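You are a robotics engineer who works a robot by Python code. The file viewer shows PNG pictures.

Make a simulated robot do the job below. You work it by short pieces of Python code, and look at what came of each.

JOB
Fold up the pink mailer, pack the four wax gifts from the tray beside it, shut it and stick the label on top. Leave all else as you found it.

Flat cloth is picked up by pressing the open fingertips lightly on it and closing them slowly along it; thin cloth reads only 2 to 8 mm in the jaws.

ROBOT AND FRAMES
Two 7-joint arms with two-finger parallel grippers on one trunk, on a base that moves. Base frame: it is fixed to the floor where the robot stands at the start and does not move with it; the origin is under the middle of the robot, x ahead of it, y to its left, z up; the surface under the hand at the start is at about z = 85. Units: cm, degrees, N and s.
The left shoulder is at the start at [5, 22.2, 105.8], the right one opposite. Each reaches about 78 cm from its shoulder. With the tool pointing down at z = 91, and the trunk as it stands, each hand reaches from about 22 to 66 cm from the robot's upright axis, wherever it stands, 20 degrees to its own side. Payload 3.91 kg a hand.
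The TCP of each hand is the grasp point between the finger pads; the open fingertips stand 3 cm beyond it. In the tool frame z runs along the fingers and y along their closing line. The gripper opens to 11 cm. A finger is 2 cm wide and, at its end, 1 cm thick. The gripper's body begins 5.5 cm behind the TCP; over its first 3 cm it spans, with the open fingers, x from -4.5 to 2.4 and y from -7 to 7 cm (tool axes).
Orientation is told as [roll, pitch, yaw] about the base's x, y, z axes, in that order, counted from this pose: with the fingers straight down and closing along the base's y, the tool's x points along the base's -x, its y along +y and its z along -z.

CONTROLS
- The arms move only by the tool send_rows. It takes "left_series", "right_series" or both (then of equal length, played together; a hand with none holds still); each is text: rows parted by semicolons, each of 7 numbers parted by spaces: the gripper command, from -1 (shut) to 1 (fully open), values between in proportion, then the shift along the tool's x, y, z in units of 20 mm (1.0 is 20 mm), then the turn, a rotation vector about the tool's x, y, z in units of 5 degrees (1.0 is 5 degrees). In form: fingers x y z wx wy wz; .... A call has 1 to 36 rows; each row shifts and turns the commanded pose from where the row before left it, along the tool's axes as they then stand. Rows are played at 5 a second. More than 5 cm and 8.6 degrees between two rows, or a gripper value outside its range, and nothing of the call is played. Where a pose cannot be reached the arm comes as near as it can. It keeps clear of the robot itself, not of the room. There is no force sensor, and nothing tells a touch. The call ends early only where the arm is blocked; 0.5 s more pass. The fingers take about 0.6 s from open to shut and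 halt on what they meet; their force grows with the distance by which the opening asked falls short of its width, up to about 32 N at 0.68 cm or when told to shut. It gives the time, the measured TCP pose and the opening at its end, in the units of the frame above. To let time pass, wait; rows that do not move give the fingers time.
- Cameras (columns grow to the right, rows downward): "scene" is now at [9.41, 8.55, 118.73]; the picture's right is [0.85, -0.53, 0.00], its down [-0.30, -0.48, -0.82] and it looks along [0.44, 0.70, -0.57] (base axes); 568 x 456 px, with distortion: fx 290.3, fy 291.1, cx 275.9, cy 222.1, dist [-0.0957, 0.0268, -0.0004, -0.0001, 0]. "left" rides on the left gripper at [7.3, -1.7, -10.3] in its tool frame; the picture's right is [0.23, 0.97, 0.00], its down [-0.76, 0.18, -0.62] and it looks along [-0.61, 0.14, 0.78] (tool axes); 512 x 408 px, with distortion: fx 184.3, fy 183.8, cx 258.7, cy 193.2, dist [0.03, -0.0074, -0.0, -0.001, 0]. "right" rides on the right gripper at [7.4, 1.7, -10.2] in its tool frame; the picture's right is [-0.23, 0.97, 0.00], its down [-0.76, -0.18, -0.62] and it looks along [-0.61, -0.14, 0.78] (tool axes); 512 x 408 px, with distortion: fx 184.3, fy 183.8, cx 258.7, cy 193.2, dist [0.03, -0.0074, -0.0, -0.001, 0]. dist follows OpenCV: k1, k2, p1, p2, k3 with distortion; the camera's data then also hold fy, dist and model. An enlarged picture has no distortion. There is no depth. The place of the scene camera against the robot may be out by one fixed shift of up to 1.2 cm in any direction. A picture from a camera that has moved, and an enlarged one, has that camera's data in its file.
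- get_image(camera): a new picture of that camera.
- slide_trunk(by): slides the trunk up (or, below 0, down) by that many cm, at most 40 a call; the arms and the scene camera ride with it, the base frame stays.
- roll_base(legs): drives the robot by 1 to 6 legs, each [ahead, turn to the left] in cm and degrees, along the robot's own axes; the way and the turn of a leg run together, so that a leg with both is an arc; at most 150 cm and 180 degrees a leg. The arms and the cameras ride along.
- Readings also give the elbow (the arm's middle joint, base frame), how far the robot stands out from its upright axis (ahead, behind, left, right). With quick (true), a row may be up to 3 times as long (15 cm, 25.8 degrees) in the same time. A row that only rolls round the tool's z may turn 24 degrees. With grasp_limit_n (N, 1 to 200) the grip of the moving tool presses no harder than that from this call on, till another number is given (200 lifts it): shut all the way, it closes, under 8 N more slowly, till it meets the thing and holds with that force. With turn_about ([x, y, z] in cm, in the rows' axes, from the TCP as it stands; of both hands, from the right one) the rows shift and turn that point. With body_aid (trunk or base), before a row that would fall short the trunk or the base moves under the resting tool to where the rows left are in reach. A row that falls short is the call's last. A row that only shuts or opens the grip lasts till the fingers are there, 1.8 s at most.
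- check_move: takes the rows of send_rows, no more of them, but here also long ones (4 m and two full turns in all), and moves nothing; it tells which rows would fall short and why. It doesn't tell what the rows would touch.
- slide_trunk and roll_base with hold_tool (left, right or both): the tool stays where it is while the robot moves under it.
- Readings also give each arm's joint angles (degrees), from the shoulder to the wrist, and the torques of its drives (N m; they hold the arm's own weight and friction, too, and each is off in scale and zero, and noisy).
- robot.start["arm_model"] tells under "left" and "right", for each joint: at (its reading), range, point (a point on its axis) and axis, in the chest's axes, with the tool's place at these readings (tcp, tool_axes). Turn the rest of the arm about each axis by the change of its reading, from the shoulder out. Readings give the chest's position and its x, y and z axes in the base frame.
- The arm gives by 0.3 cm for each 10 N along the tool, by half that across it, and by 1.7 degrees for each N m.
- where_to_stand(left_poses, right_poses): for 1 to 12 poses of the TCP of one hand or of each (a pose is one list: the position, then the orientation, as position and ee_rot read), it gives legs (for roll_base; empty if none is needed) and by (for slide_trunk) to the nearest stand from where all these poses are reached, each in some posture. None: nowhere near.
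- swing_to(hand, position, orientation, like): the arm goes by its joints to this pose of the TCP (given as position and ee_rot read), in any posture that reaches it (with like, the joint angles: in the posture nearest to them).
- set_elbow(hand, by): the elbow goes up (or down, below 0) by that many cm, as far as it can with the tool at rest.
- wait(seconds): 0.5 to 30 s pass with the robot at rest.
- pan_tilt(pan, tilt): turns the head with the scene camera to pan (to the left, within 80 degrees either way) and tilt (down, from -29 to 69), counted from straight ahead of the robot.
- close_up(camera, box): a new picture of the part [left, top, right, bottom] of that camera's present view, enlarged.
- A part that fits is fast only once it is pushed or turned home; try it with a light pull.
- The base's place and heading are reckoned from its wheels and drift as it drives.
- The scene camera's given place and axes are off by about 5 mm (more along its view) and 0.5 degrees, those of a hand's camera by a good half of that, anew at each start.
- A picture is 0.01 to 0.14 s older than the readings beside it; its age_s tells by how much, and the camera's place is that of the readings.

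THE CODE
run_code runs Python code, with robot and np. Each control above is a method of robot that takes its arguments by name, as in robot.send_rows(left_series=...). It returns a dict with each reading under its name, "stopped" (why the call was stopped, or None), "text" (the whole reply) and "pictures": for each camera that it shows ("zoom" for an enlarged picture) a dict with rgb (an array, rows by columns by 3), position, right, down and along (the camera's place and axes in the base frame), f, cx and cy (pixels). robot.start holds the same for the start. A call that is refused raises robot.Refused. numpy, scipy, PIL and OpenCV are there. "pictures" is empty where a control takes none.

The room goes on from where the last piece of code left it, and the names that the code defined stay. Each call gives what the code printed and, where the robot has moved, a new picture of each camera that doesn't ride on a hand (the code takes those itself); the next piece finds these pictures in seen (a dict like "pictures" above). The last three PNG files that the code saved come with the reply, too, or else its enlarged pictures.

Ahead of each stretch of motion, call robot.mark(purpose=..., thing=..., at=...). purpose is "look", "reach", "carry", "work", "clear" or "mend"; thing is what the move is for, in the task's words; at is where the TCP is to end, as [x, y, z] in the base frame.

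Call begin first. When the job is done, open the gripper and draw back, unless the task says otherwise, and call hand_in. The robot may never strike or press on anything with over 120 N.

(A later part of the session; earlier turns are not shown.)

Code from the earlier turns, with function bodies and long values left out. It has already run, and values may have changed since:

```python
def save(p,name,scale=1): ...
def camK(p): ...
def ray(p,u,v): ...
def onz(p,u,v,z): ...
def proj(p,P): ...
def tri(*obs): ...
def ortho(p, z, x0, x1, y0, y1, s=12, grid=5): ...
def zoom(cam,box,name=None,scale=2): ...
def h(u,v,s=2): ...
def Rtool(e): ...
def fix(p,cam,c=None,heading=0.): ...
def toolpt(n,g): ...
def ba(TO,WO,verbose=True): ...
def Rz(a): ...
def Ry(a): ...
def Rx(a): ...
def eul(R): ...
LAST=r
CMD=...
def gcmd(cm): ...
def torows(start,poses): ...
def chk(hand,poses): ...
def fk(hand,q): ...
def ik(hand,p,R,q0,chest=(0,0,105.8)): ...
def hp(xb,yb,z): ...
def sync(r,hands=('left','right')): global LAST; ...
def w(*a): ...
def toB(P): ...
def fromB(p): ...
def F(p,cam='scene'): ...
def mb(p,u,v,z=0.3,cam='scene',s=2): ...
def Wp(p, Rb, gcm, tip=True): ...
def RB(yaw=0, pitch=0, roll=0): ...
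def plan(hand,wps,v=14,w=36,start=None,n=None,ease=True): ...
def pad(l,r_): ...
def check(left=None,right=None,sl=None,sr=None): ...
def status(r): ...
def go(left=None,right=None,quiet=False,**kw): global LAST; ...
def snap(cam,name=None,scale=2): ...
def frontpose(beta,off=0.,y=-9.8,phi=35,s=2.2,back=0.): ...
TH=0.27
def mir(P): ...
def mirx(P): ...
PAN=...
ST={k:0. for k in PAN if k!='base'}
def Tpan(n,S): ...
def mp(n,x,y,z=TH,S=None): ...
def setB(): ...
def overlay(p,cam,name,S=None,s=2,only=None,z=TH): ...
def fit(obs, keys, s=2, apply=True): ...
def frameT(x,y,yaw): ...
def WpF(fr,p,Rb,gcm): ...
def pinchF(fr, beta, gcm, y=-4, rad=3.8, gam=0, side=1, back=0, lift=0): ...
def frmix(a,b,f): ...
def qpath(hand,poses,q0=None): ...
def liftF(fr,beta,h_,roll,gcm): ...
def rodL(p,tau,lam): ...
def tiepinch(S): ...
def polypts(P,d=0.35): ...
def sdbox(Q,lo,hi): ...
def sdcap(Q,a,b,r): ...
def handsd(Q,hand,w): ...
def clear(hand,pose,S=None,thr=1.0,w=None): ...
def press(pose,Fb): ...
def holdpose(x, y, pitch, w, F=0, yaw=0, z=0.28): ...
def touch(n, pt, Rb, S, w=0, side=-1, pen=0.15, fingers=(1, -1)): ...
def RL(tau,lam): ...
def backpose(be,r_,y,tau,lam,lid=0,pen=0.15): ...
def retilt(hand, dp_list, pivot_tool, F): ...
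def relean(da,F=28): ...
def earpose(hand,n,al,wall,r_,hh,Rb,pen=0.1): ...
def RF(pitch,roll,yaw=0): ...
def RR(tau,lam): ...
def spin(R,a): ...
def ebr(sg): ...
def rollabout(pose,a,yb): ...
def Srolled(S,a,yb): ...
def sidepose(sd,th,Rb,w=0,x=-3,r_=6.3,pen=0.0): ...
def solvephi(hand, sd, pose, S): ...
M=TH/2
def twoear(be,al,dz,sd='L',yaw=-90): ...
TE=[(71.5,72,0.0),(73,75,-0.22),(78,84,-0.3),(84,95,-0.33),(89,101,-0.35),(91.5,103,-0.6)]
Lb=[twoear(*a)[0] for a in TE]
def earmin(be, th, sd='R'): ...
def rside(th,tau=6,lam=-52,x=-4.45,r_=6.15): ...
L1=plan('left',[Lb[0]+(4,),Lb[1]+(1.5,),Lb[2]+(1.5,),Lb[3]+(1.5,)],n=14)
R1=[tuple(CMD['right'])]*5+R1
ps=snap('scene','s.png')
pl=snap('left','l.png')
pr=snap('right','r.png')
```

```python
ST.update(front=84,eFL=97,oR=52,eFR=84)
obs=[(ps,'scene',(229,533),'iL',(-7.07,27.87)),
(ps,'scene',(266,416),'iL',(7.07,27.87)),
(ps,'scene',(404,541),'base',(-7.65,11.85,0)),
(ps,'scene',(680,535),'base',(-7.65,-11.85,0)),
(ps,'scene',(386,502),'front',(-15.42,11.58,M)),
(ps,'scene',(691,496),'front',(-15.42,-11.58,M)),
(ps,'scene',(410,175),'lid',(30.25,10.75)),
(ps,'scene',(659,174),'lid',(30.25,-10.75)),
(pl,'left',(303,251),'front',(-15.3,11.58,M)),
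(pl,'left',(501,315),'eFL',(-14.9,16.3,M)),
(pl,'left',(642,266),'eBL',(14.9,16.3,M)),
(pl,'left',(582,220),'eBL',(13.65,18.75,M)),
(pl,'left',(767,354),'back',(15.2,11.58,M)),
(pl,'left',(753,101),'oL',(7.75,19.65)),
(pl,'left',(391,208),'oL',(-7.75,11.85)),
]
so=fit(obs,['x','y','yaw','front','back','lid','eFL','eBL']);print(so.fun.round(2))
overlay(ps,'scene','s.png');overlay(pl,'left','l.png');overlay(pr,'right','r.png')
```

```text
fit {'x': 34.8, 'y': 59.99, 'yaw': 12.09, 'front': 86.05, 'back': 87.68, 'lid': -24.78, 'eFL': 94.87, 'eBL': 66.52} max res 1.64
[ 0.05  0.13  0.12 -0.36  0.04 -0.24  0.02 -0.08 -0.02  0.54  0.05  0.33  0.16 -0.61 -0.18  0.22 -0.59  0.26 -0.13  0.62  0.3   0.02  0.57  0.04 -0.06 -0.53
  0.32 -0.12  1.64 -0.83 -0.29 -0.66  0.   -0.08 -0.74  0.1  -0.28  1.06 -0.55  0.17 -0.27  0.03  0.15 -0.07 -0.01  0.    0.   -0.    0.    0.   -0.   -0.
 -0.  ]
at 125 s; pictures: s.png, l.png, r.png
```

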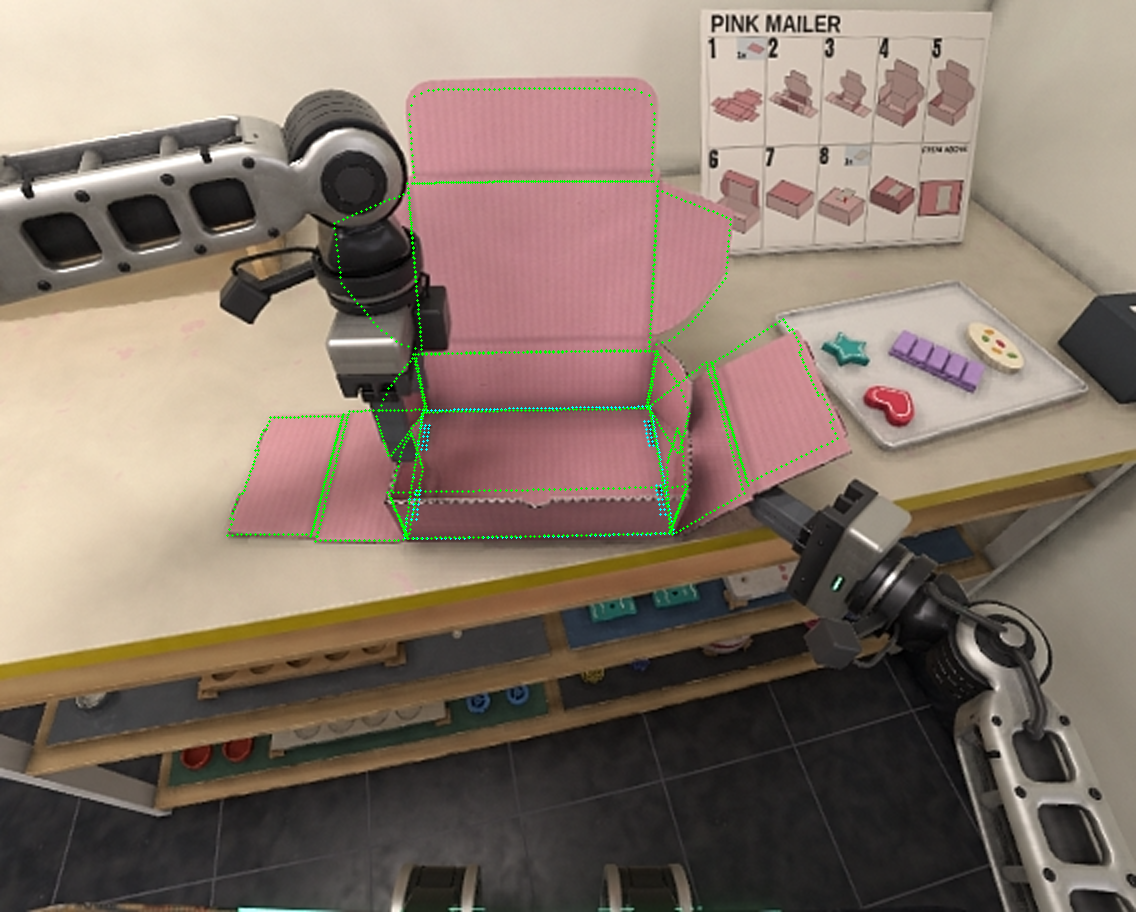

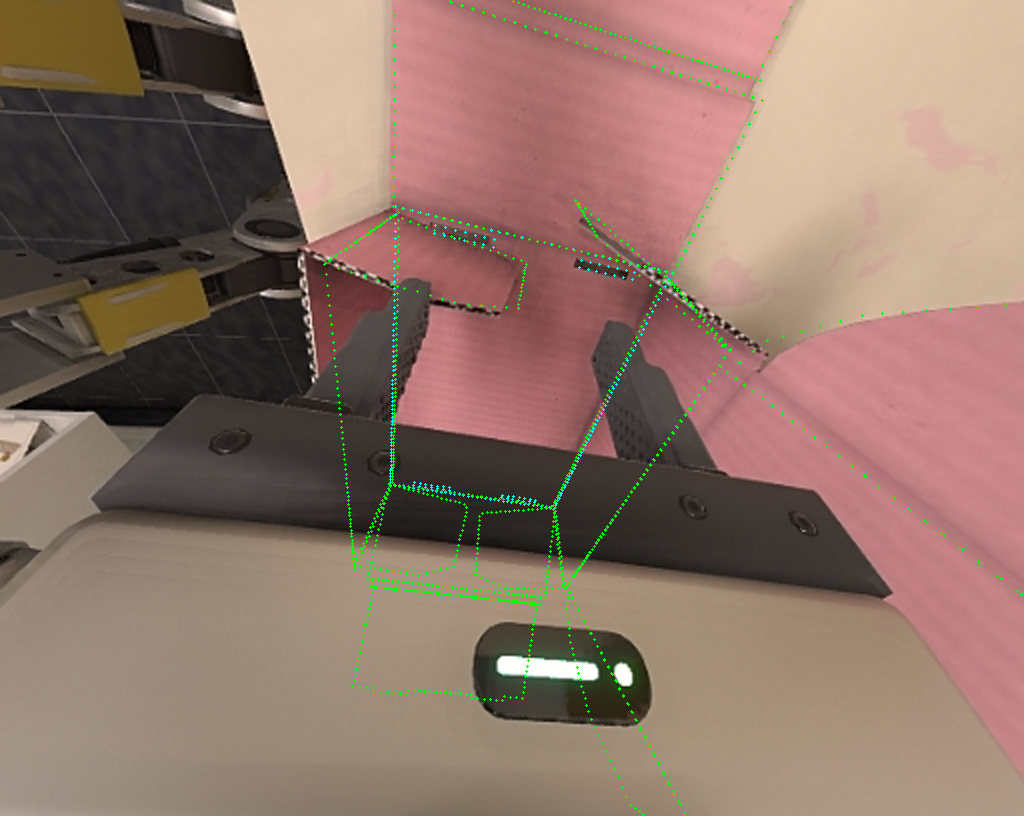

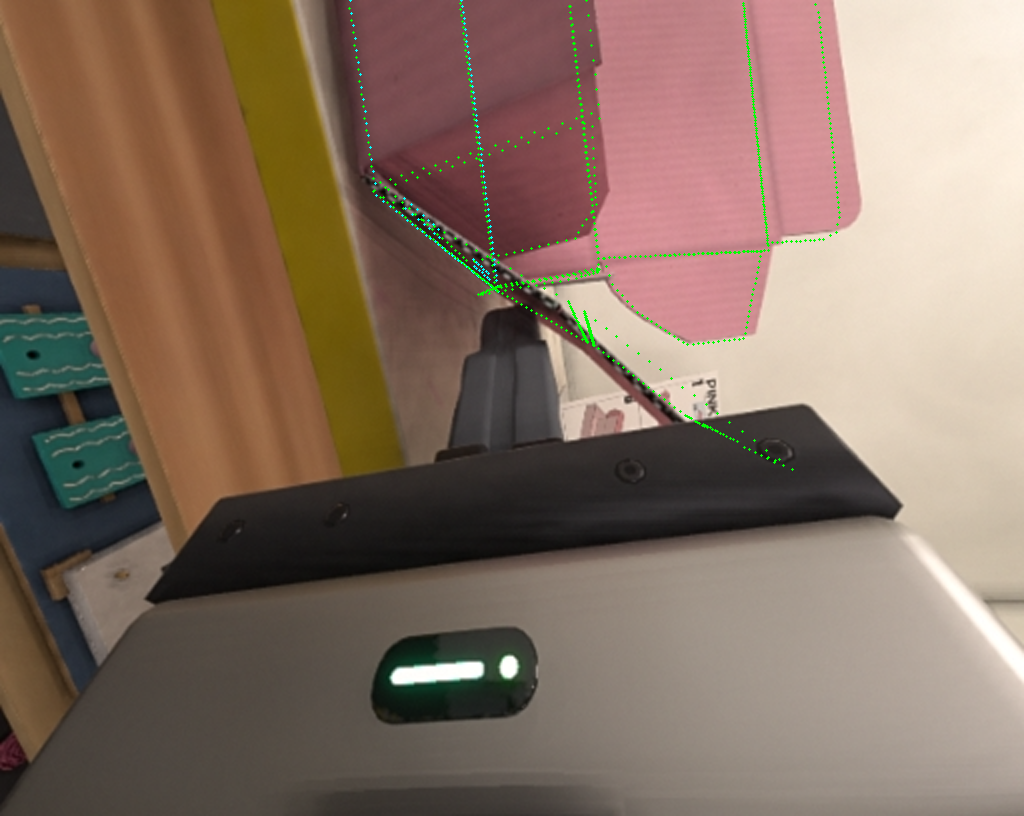

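```python
ST.update(front=82,eFL=97,back=72,lid=0,eBL=72)
obs[9]=(pl,'left',(501,315),'eFL',(-13.65,18.75,M))
obs[10]=(pl,'left',(642,266),'eBL',(13.65,18.75,M))
obs[11]=(pl,'left',(582,220),'eBL',(8.1,18.7,M))
obs+=[(pr,'right',(600,66),'front',(-15.42,-11.7,0)),(pr,'right',(608,190),'eFR',(-14.9,-16.3,0)),(pr,'right',(594,231),'eFR',(-13.65,-18.75,0)),
(ps,'scene',(850,452),'iR',(-7.07,-27.87)),(ps,'scene',(800,331),'iR',(7.07,-27.87)),(pr,'right',(557,309),'oR',(-7.75,-19.65,M)),(pr,'right',(364,176),'oR',(-7.75,-11.85,M))]
ST['sR']=0
so=fit(obs,['x','y','yaw','front','back','lid','eFL','eBL','eFR','oR','iR']);print(so.fun.round(2))
overlay(ps,'scene','s.png');overlay(pl,'left','l.png');overlay(pr,'right','r.png')
```

```text
fit {'x': 34.64, 'y': 59.9, 'yaw': 11.62, 'front': 80.38, 'back': 72.81, 'lid': -5.77, 'eFL': 96.57, 'eBL': 70.17, 'eFR': 85.23, 'oR': 48.66, 'iR': -14.59} max res 0.49
[ 0.06  0.1   0.1  -0.42 -0.01 -0.33  0.01 -0.01  0.    0.49  0.28  0.27 -0.    0.1   0.04  0.08  0.27  0.01 -0.08  0.15 -0.03  0.01  0.17  0.01 -0.15  0.12
 -0.01 -0.    0.11 -0.06 -0.06 -0.08 -0.01  0.06  0.06  0.   -0.04  0.01 -0.04  0.06 -0.27 -0.02  0.14  0.01 -0.03 -0.11  0.13 -0.41 -0.05  0.07 -0.12 -0.16
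  0.24  0.08  0.14  0.12  0.06  0.31  0.24  0.31 -0.04  0.04 -0.19 -0.22 -0.04 -0.36 -0.   -0.   -0.   -0.    0.   -0.   -0.   -0.    0.   -0.   -0.  ]
at 125 s; pictures: s.png, l.png, r.png
```

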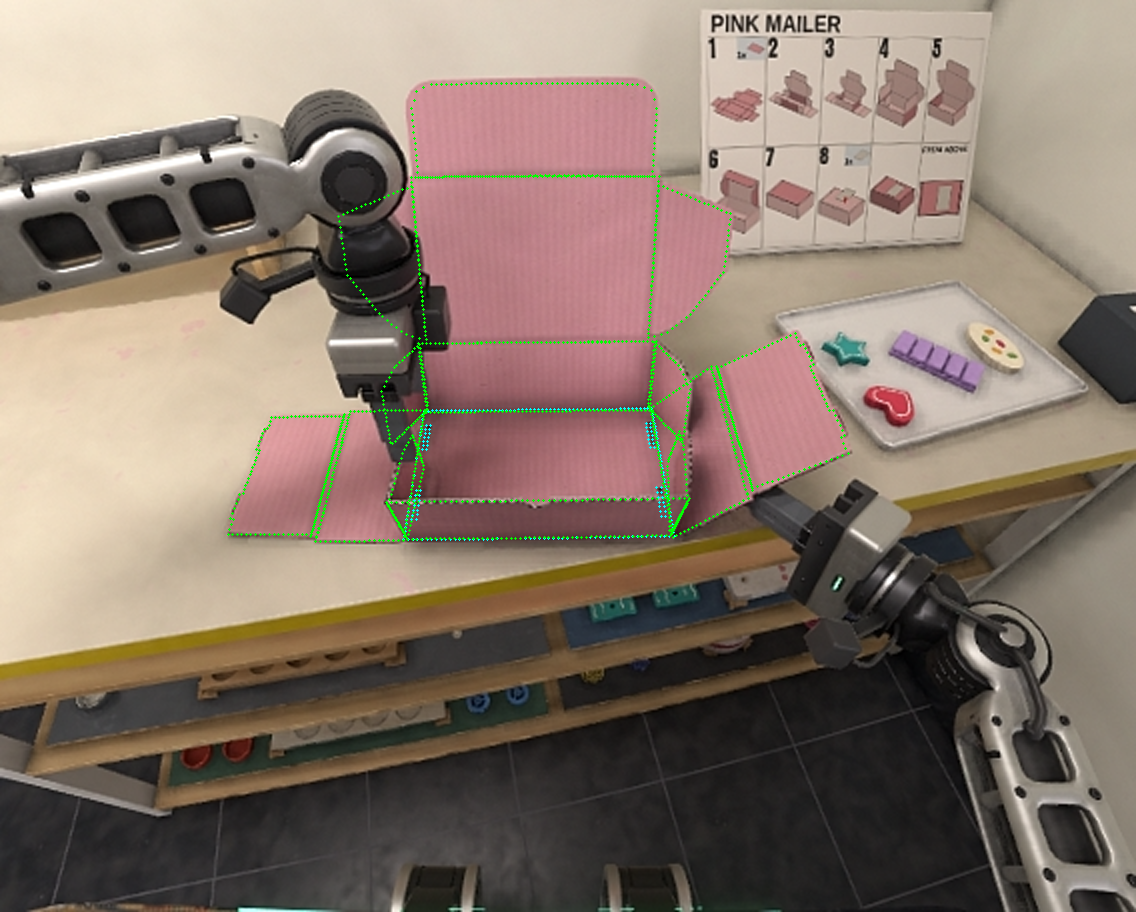

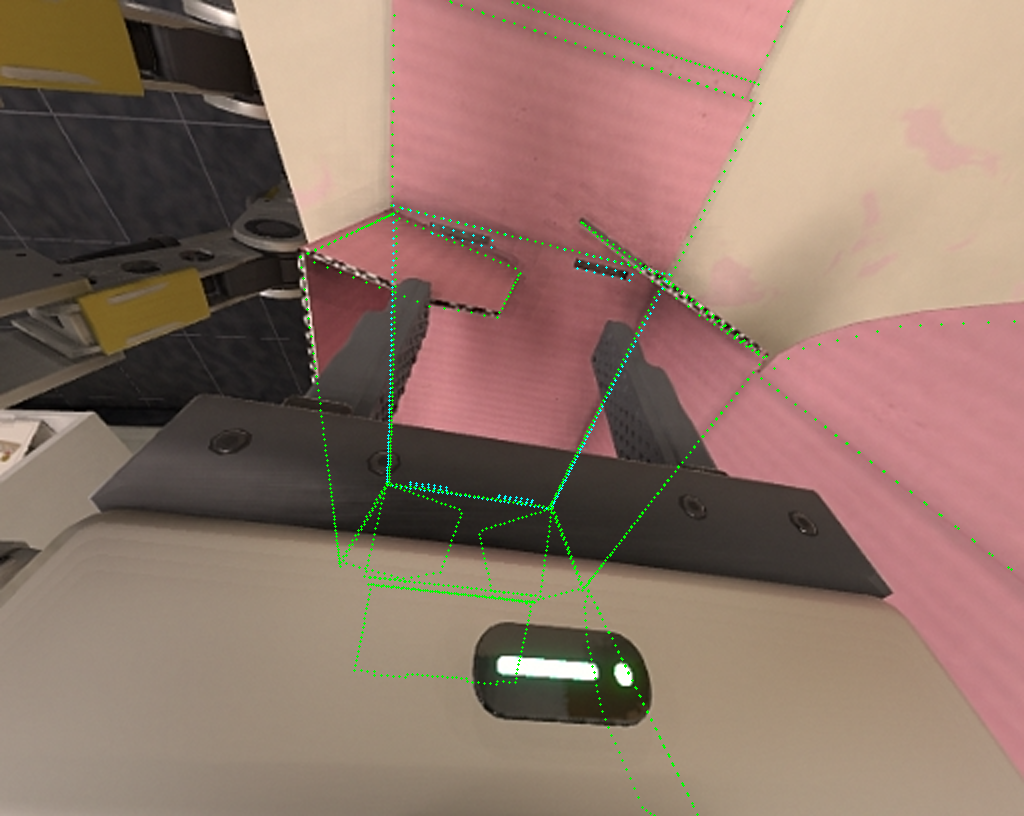

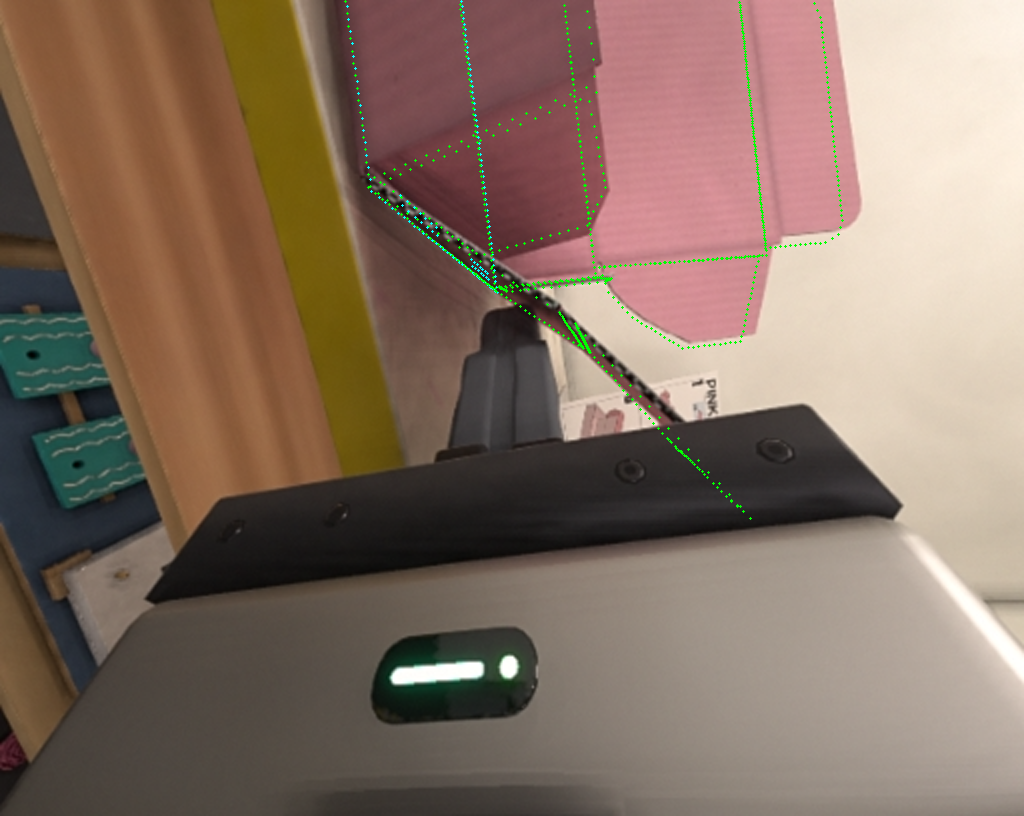

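```python
setB()
def twoear(be,al,dz,sd='L',yaw=-90,mg=0.2,dy=0.15):
    S=dict(ST);S.update(front=be,back=be);S['eF'+sd]=S['eB'+sd]=al;sg=1 if sd=='L' else -1
    a=toB(mp('eF'+sd,-14.9,16.3*sg,M,S));b=toB(mp('eB'+sd,14.9,16.3*sg,M,S));c=(a+b)/2
    return Wp([c[0],c[1]+dy,c[2]+dz],RB(yaw),min(11,b[0]-a[0]-mg)),S
tipB=lambda p:toB(p[0]+3*p[1][:,2]).round(2)
print(tipB(CMD['left']),toB(mp('eFL',-14.9,16.3,M)),toB(mp('eBL',14.9,16.3,M)))
a=twoear(73,73,0.35)[0]
m=Wp([-0.45,11.45,8.5],RB(-90),8.3)
L1=plan('left',[m+(3,),a+(3,)],n=7)
print(tipB(a),(a[2]+1)*5.5,check(L1))
robot.mark(purpose='mend',thing='mailer: fingertips back over both left ears',at=list(map(float,a[0])))
r=go(L1)
ps=snap('scene','s.png'); pl=snap('left','l.png')
pz=zoom('left',(110,60,410,260),'z.png')
```

```text
[-0.7  10.95  7.51] [-4.24 11.04  8.07] [ 5.55 13.18  8.37]
[-0.   13.11  8.74] 10.706332376019878 7 rows (step 1): every row is in reach
left tipB [-0.27 13.08  8.84] err [-0.26 -0.03  0.1 ] rot [-0.1   0.2  -0.12] open 10.72 q [81.5, 36.3, -85.7, 99.7, 83.3, -90.4, -25.6] elb [-14.  38.  31.]
right tipB [ -4.22 -16.8    4.05] err [ 0.16  0.05 -0.02] rot [ 0.2  -0.09  0.01] open 0.0 q [-22.5, 10.9, 9.3, 114.0, -87.7, 44.5, -169.8] elb [-50. -27.   6.]
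t 127.2 stopped None
at 127 s; pictures: scene, s.png, l.png, z.png
```

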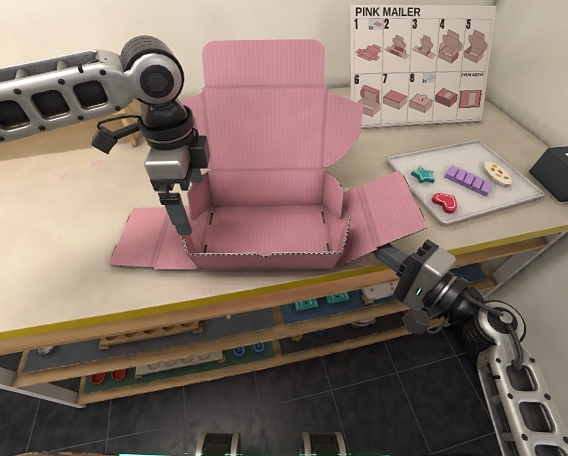

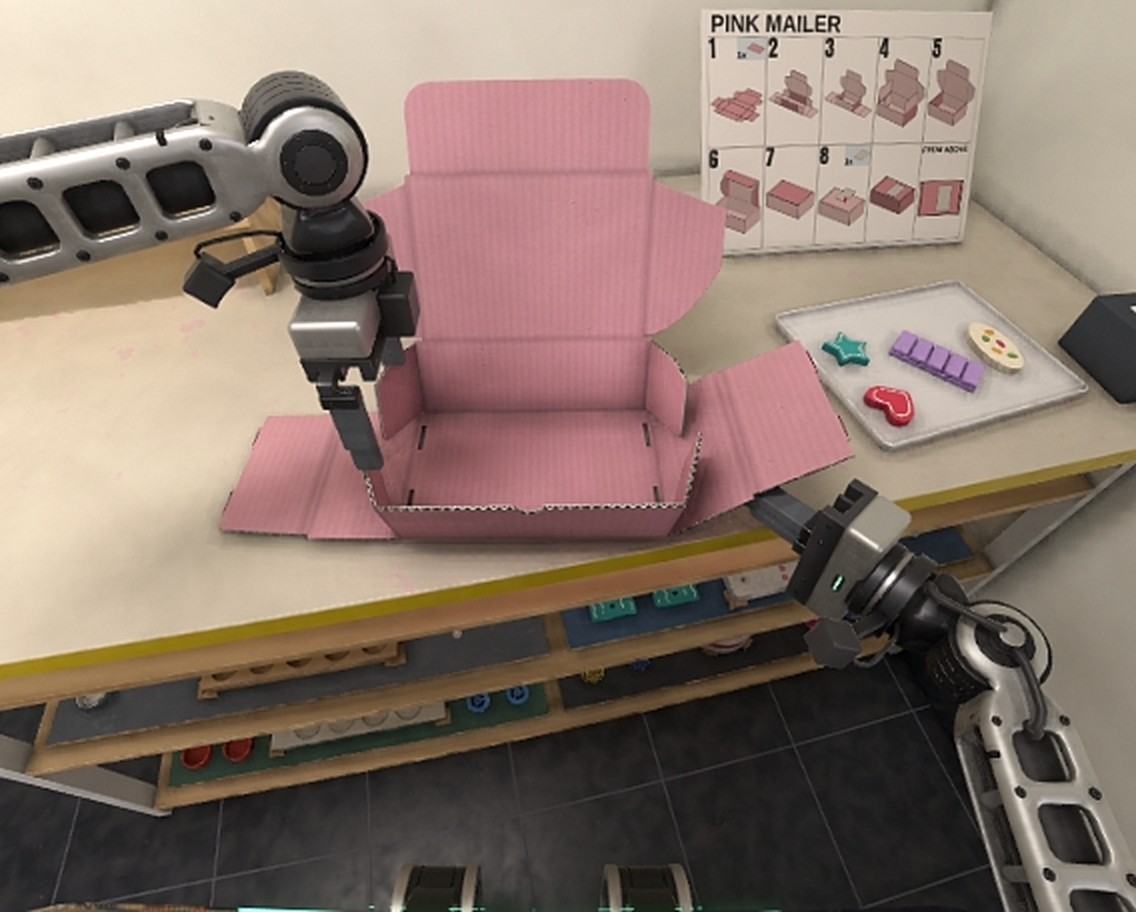

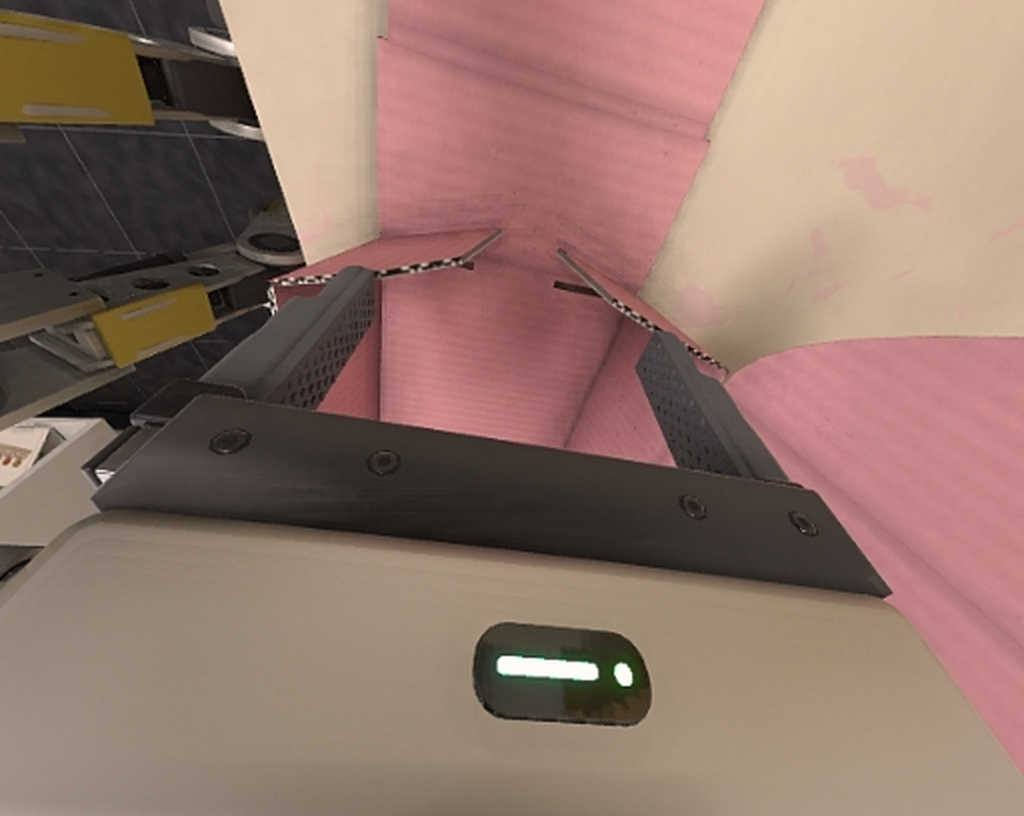

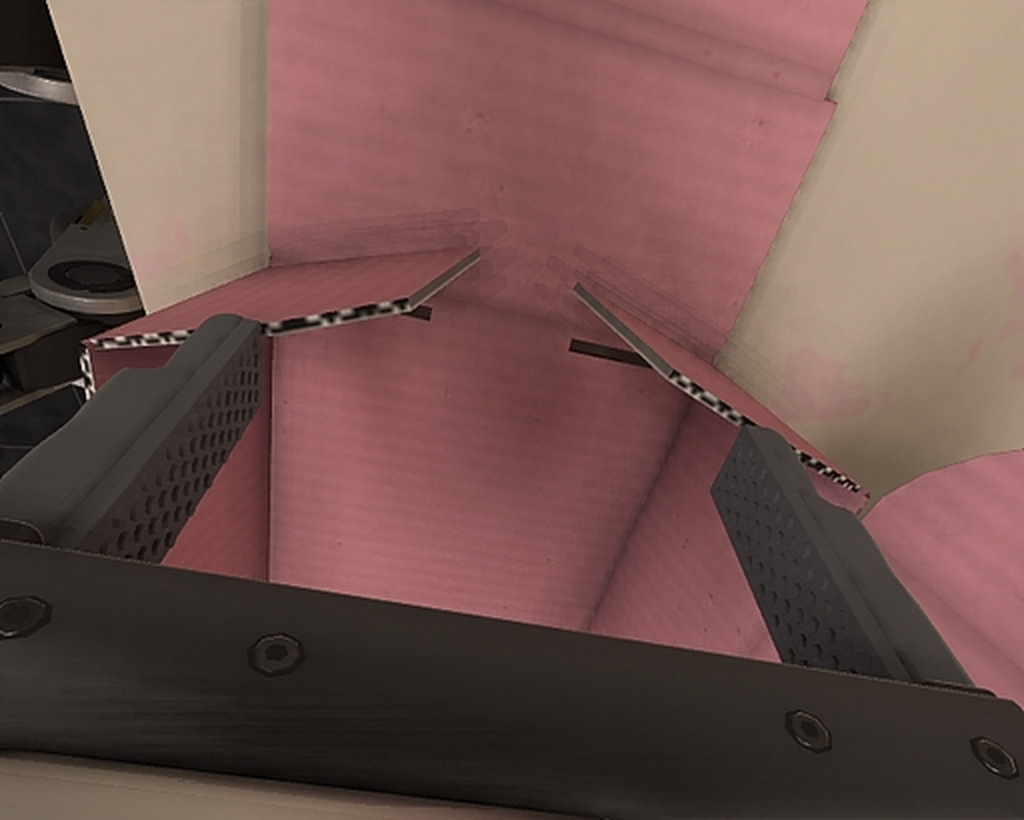

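```python
pr=snap('right','r.png')
ST.update(front=73,eFL=70,eFR=74)
obs=[(ps,'scene',(220,527),'iL',(-7.07,27.87)),
(ps,'scene',(262,417),'iL',(7.07,27.87)),
(ps,'scene',(398,540),'base',(-7.65,11.85,0)),
(ps,'scene',(672,534),'base',(-7.65,-11.85,0)),
(ps,'scene',(376,508),'front',(-15.42,11.58,M)),
(ps,'scene',(690,506),'front',(-15.42,-11.58,M)),
(ps,'scene',(408,172),'lid',(30.25,10.75)),
(ps,'scene',(651,172),'lid',(30.25,-10.75)),
(pz,'left',(86,344),'front',(-15.3,11.58,M)),
(pz,'left',(412,303),'eFL',(-13.65,18.75,M)),
(pz,'left',(480,252),'eFL',(-8.1,18.7,M)),
(pz,'left',(672,376),'eBL',(13.65,18.75,M)),
(pz,'left',(577,287),'eBL',(8.1,18.7,M)),
(pz,'left',(868,497),'back',(15.2,11.58,M)),
(pz,'left',(835,102),'oL',(7.75,19.65)),
(pl,'left',(377,37),'oL',(-7.75,19.65)),
(pz,'left',(269,265),'oL',(-7.75,11.85)),
(ps,'scene',(853,456),'iR',(-7.07,-27.87)),(ps,'scene',(799,341),'iR',(7.07,-27.87)),
]
so=fit(obs,['x','y','z','yaw','rx','ry','front','back','lid','eFL','eBL','oR','iR'],apply=False);print(so.fun.round(2))
so=fit(obs,['x','y','yaw','front','back','lid','eFL','eBL','oR','iR']);print(so.fun.round(2))
overlay(ps,'scene','s.png');overlay(pz,'left','l.png');overlay(pr,'right','r.png')
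```

```text
fit {'x': 34.4, 'y': 60.41, 'z': 85.53, 'yaw': 11.54, 'rx': -0.15, 'ry': 1.47, 'front': 73.94, 'back': 71.82, 'lid': -7.53, 'eFL': 66.97, 'eBL': 68.99, 'oR': 35.68, 'iR': -1.01} max res 0.33
[-0.08  0.33  0.22 -0.2  -0.13 -0.26  0.19 -0.11  0.06  0.24  0.1   0.14  0.07  0.03  0.05  0.28 -0.08  0.21 -0.02  0.18  0.12  0.04  0.06  0.08 -0.28 -0.02
  0.14 -0.15  0.13 -0.05  0.01  0.07 -0.02 -0.05 -0.06 -0.    0.04  0.01  0.01 -0.14 -0.09 -0.09 -0.06 -0.31 -0.06 -0.25 -0.02  0.07 -0.07  0.01  0.01  0.06
  0.11 -0.01  0.05 -0.01  0.08 -0.    0.    0.   -0.   -0.    0.    0.   -0.   -0.   -0.   -0.   -0.    0.  ]
fit {'x': 34.62, 'y': 60.41, 'yaw': 11.97, 'front': 75.1, 'back': 70.35, 'lid': -6.34, 'eFL': 67.57, 'eBL': 69.42, 'oR': 36.54, 'iR': -1.01} max res 0.53
[-0.49  0.53  0.17 -0.32 -0.02 -0.26 -0.09  0.06 -0.02  0.29  0.21  0.16 -0.27  0.25 -0.04  0.31  0.11  0.2  -0.07  0.34  0.17  0.04  0.22  0.1  -0.03 -0.34
  0.24 -0.05  0.02 -0.01  0.06 -0.03  0.01 -0.05 -0.06 -0.    0.03 -0.04  0.02 -0.05 -0.01 -0.04 -0.06 -0.28 -0.05 -0.31 -0.28  0.1   0.11 -0.24  0.08  0.28
  0.35  0.07  0.19  0.04  0.22 -0.    0.    0.    0.   -0.   -0.   -0.   -0.   -0.    0.  ]
at 127 s; pictures: s.png, l.png, r.png
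```

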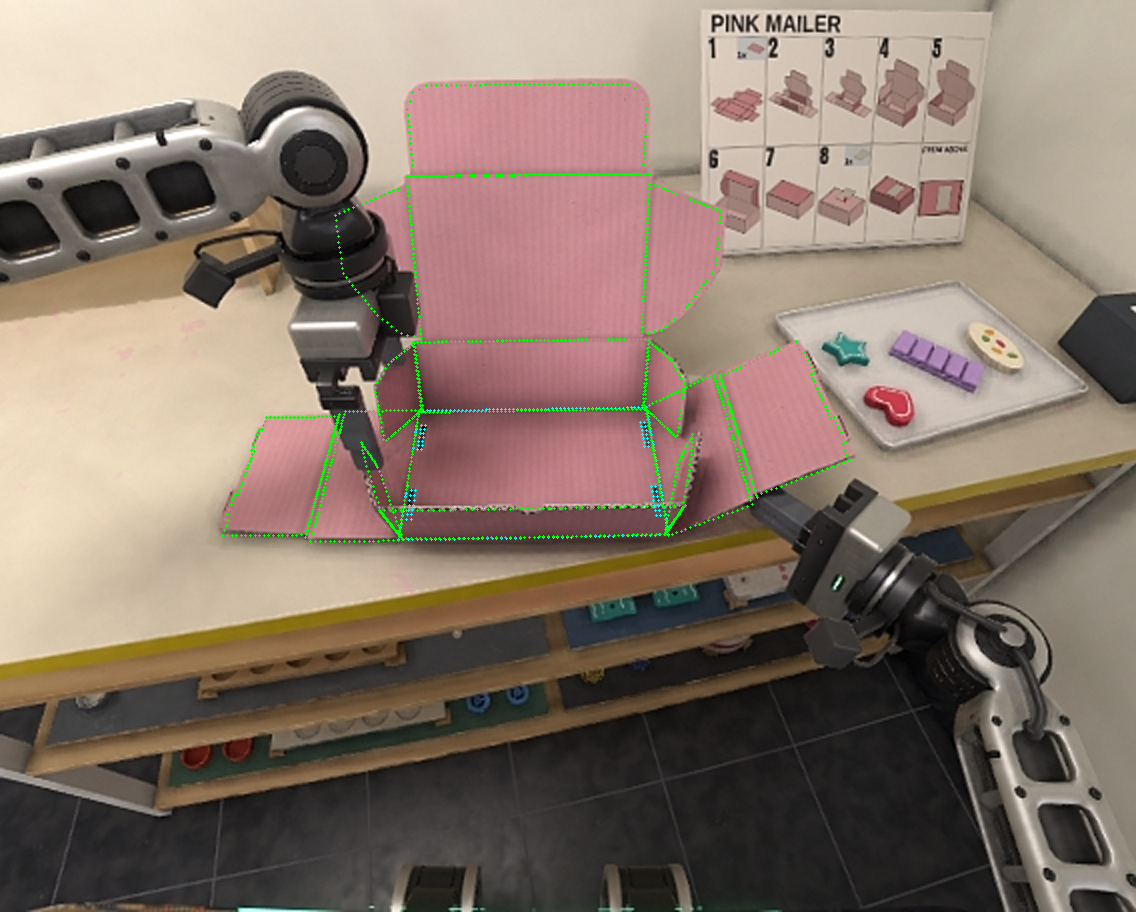

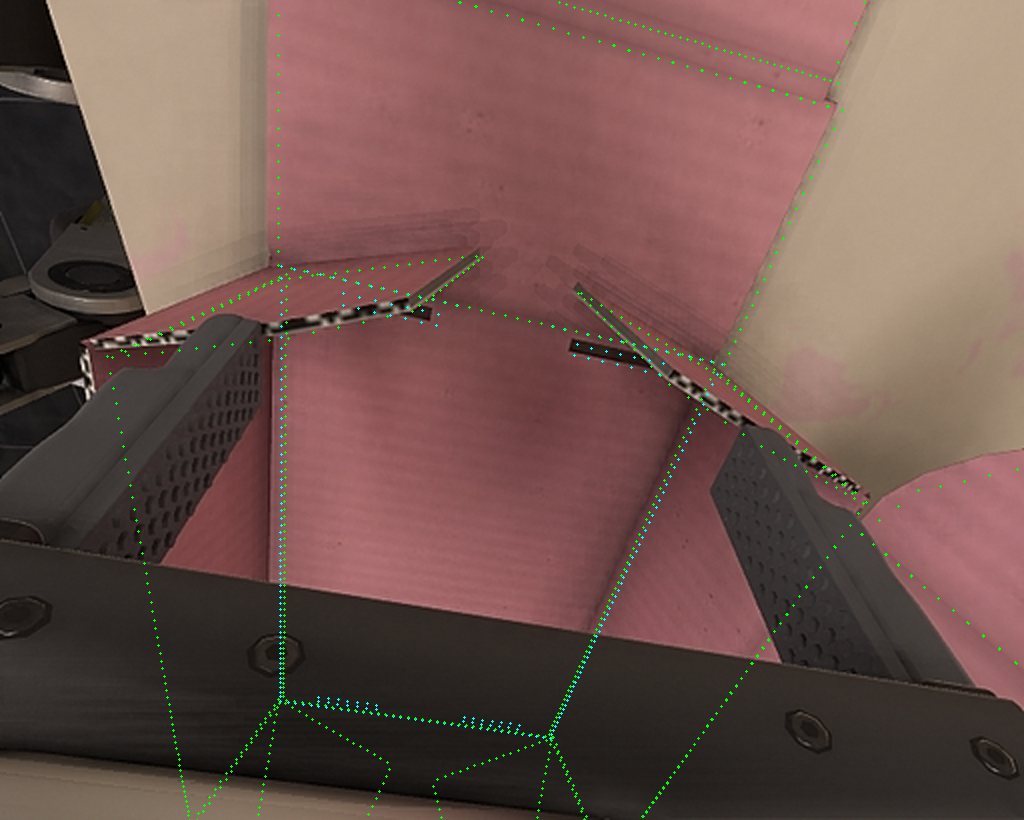

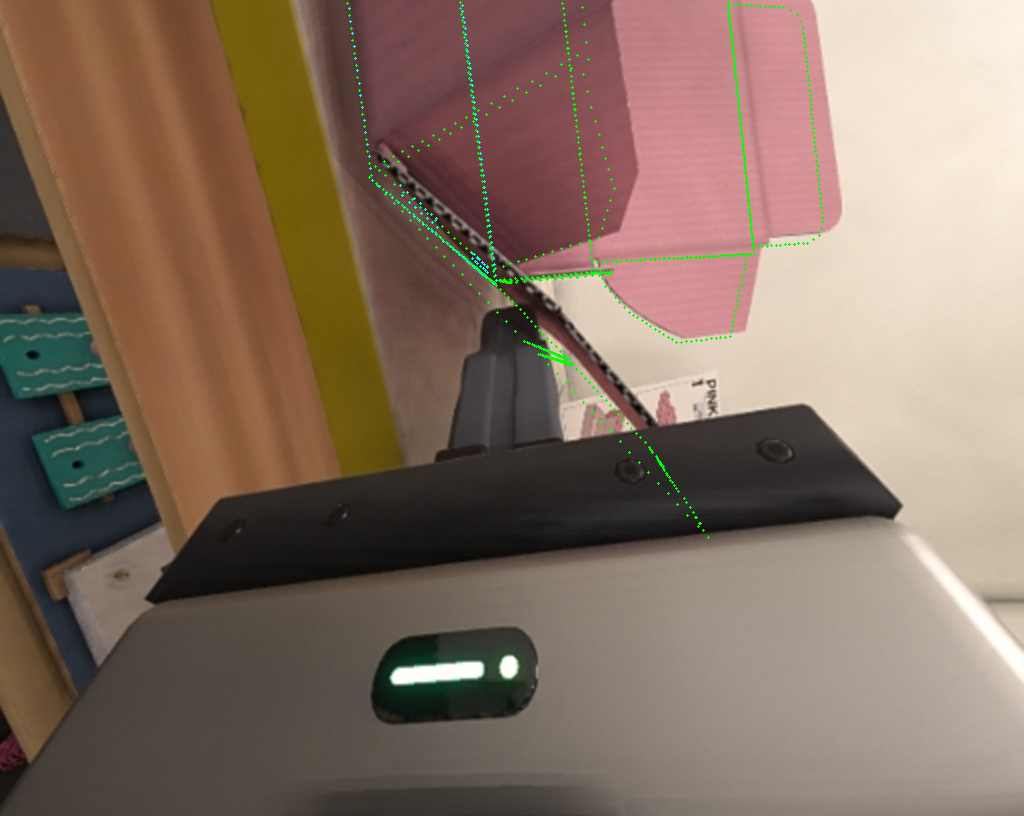

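```python
obs2=obs+[(pr,'right',(637,170),'eFR',(-14.9,-16.3,0)),(pr,'right',(621,230),'eFR',(-13.65,-18.75,0)),(pr,'right',(378,150),'oR',(-7.75,-11.85,M)),(pr,'right',(556,307),'oR',(-7.75,-19.65,M))]
keys=['x','y','z','yaw','rx','ry','front','back','lid','eFL','eBL','eFR','oR','iR']
so=fit(obs2,keys,apply=False);print(so.fun.round(2))
S1=dict(ST);S1.update(zip(keys,so.x))
print('corners z',[round(mp('base',x,y,0,S1)[2]-85.05,2) for x in(-7.65,7.65) for y in(11.85,-11.85)])
setB()
print('ear corners',toB(mp('eFL',-14.9,16.3,M,S1)),toB(mp('eBL',14.9,16.3,M,S1)))
P=np.array(LAST['left_position']);R=Rtool(LAST['left_ee_rot'])
print('finger tips',[toB(P+R@np.array([0,s*(10.72/2+0.5),3])) for s in(1,-1)])
print('base origin',toB(mp('base',0,0,0,S1)),'R tip',tipB(CMD['right']))
overlay(pz,'left','l.png',S1);overlay(pr,'right','r.png',S1)
```

```text
fit {'x': 34.27, 'y': 60.41, 'z': 85.62, 'yaw': 11.15, 'rx': -0.41, 'ry': 1.56, 'front': 74.13, 'back': 71.59, 'lid': -7.6, 'eFL': 67.42, 'eBL': 69.13, 'eFR': 74.93, 'oR': 41.49, 'iR': -11.79} max res 0.34
[-0.03  0.31  0.22 -0.23 -0.15 -0.3   0.26 -0.07  0.11  0.26  0.2   0.13  0.18  0.04  0.13  0.34 -0.01  0.24 -0.03  0.18  0.11  0.03  0.03  0.07 -0.22  0.03
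  0.08 -0.12  0.11 -0.04 -0.    0.07 -0.02 -0.04 -0.07  0.    0.04  0.03  0.   -0.15 -0.09 -0.1  -0.09 -0.31 -0.07 -0.17 -0.01  0.05 -0.02  0.08 -0.03  0.09
  0.15  0.    0.05 -0.05  0.09  0.05 -0.03 -0.16 -0.05  0.06  0.1  -0.11 -0.03 -0.22  0.04 -0.14 -0.23 -0.    0.    0.   -0.   -0.    0.   -0.    0.   -0.
 -0.   -0.    0.    0.   -0.  ]
corners z [np.float64(0.69), np.float64(0.86), np.float64(0.27), np.float64(0.44)]
ear corners [-5.37 13.6   8.92] [ 5.83 13.31  8.72]
finger tips [array([ 5.59, 12.53,  8.82]), array([-6.13, 12.62,  8.86])]
base origin [-0.34  0.07  0.57] R tip [ -4.56 -17.33   4.05]
at 127 s; pictures: l.png, r.png
```

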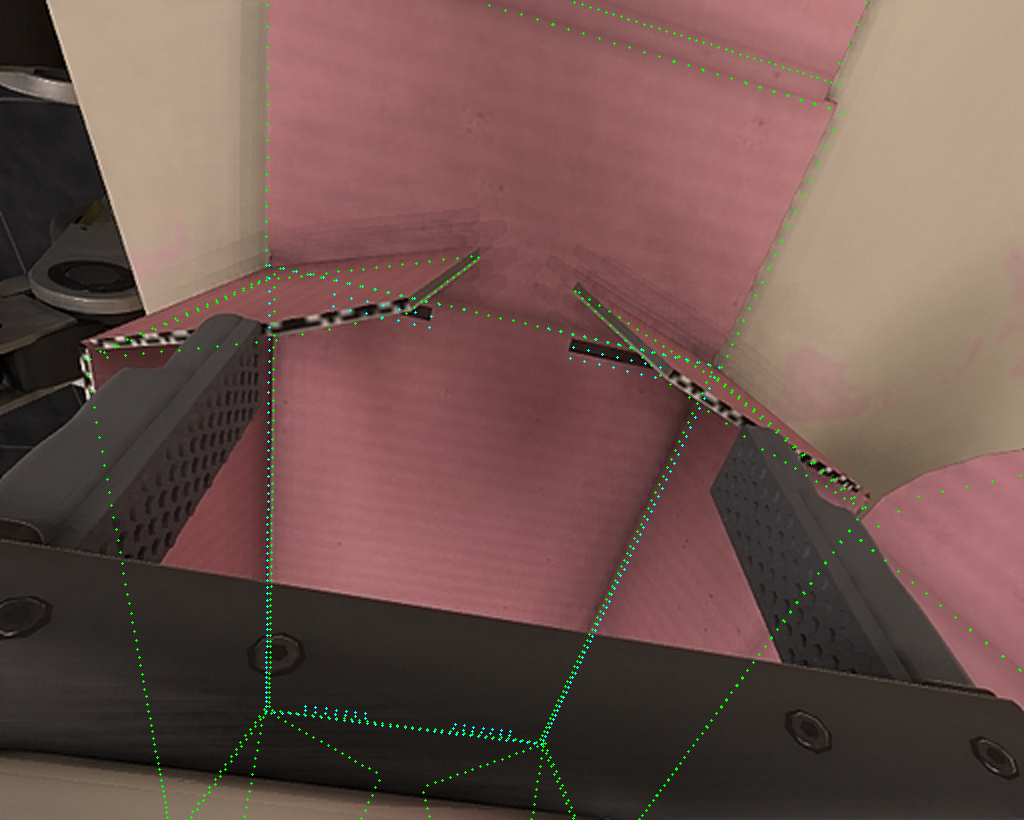

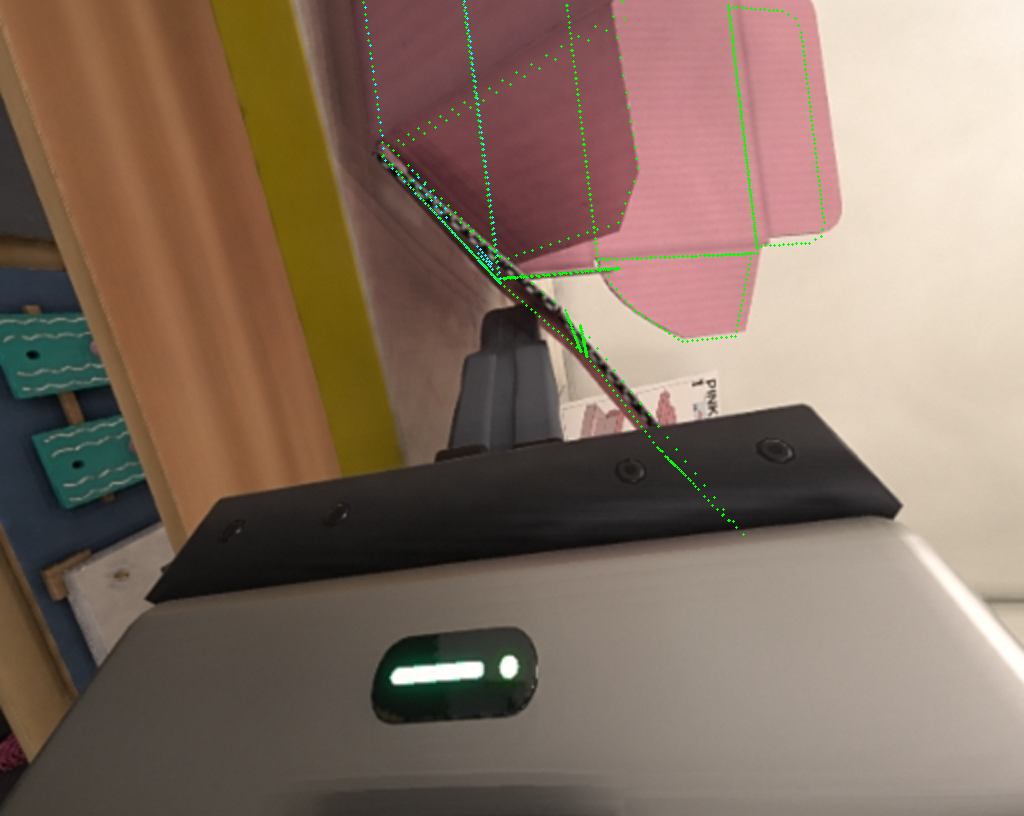

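```python
ST.update(S1);ST.update(z=85.05,rx=0,ry=0);setB()
print(toB(mp('eFL',-14.9,16.3,M)),toB(mp('eBL',14.9,16.3,M)),tipB(CMD['left']))
w1=Wp([0.35,13.3,9.05],RB(-90),10.7)
w2=Wp([0.4,13.3,8.45],RB(-90),10.7)
w3=Wp([0.3,13.15,7.7],RB(-90),10.4)
L1=plan('left',[w1+(2.5,),w2+(2,),w3+(1.2,)],n=8)
print(check(L1))
robot.mark(purpose='work',thing='mailer: press both left ears down',at=list(map(float,w3[0])))
r=go(L1)
ps=snap('scene','s.png'); pr=snap('right','r.png')
pz=zoom('left',(110,60,410,260),'z.png')
```

```text
[-5.44 13.39  8.3 ] [ 5.76 13.26  8.41] [ 0.16 12.53  8.74]
8 rows (step 1): every row is in reach
left tipB [ 0.22 12.99  8.33] err [-0.1  -0.15  0.63] rot [-0.1  -0.4  -0.05] open 10.38 q [81.1, 37.2, -86.7, 99.5, 82.3, -88.9, -26.9] elb [-14.  38.  31.]
right tipB [ -3.86 -17.39   4.07] err [0.11 0.07 0.  ] rot [ 0.2  -0.09  0.01] open 0.0 q [-22.5, 10.8, 9.2, 113.6, -87.4, 44.6, -170.4] elb [-50. -28.   7.]
t 128.8 stopped None
at 129 s; pictures: scene, s.png, r.png, z.png
```

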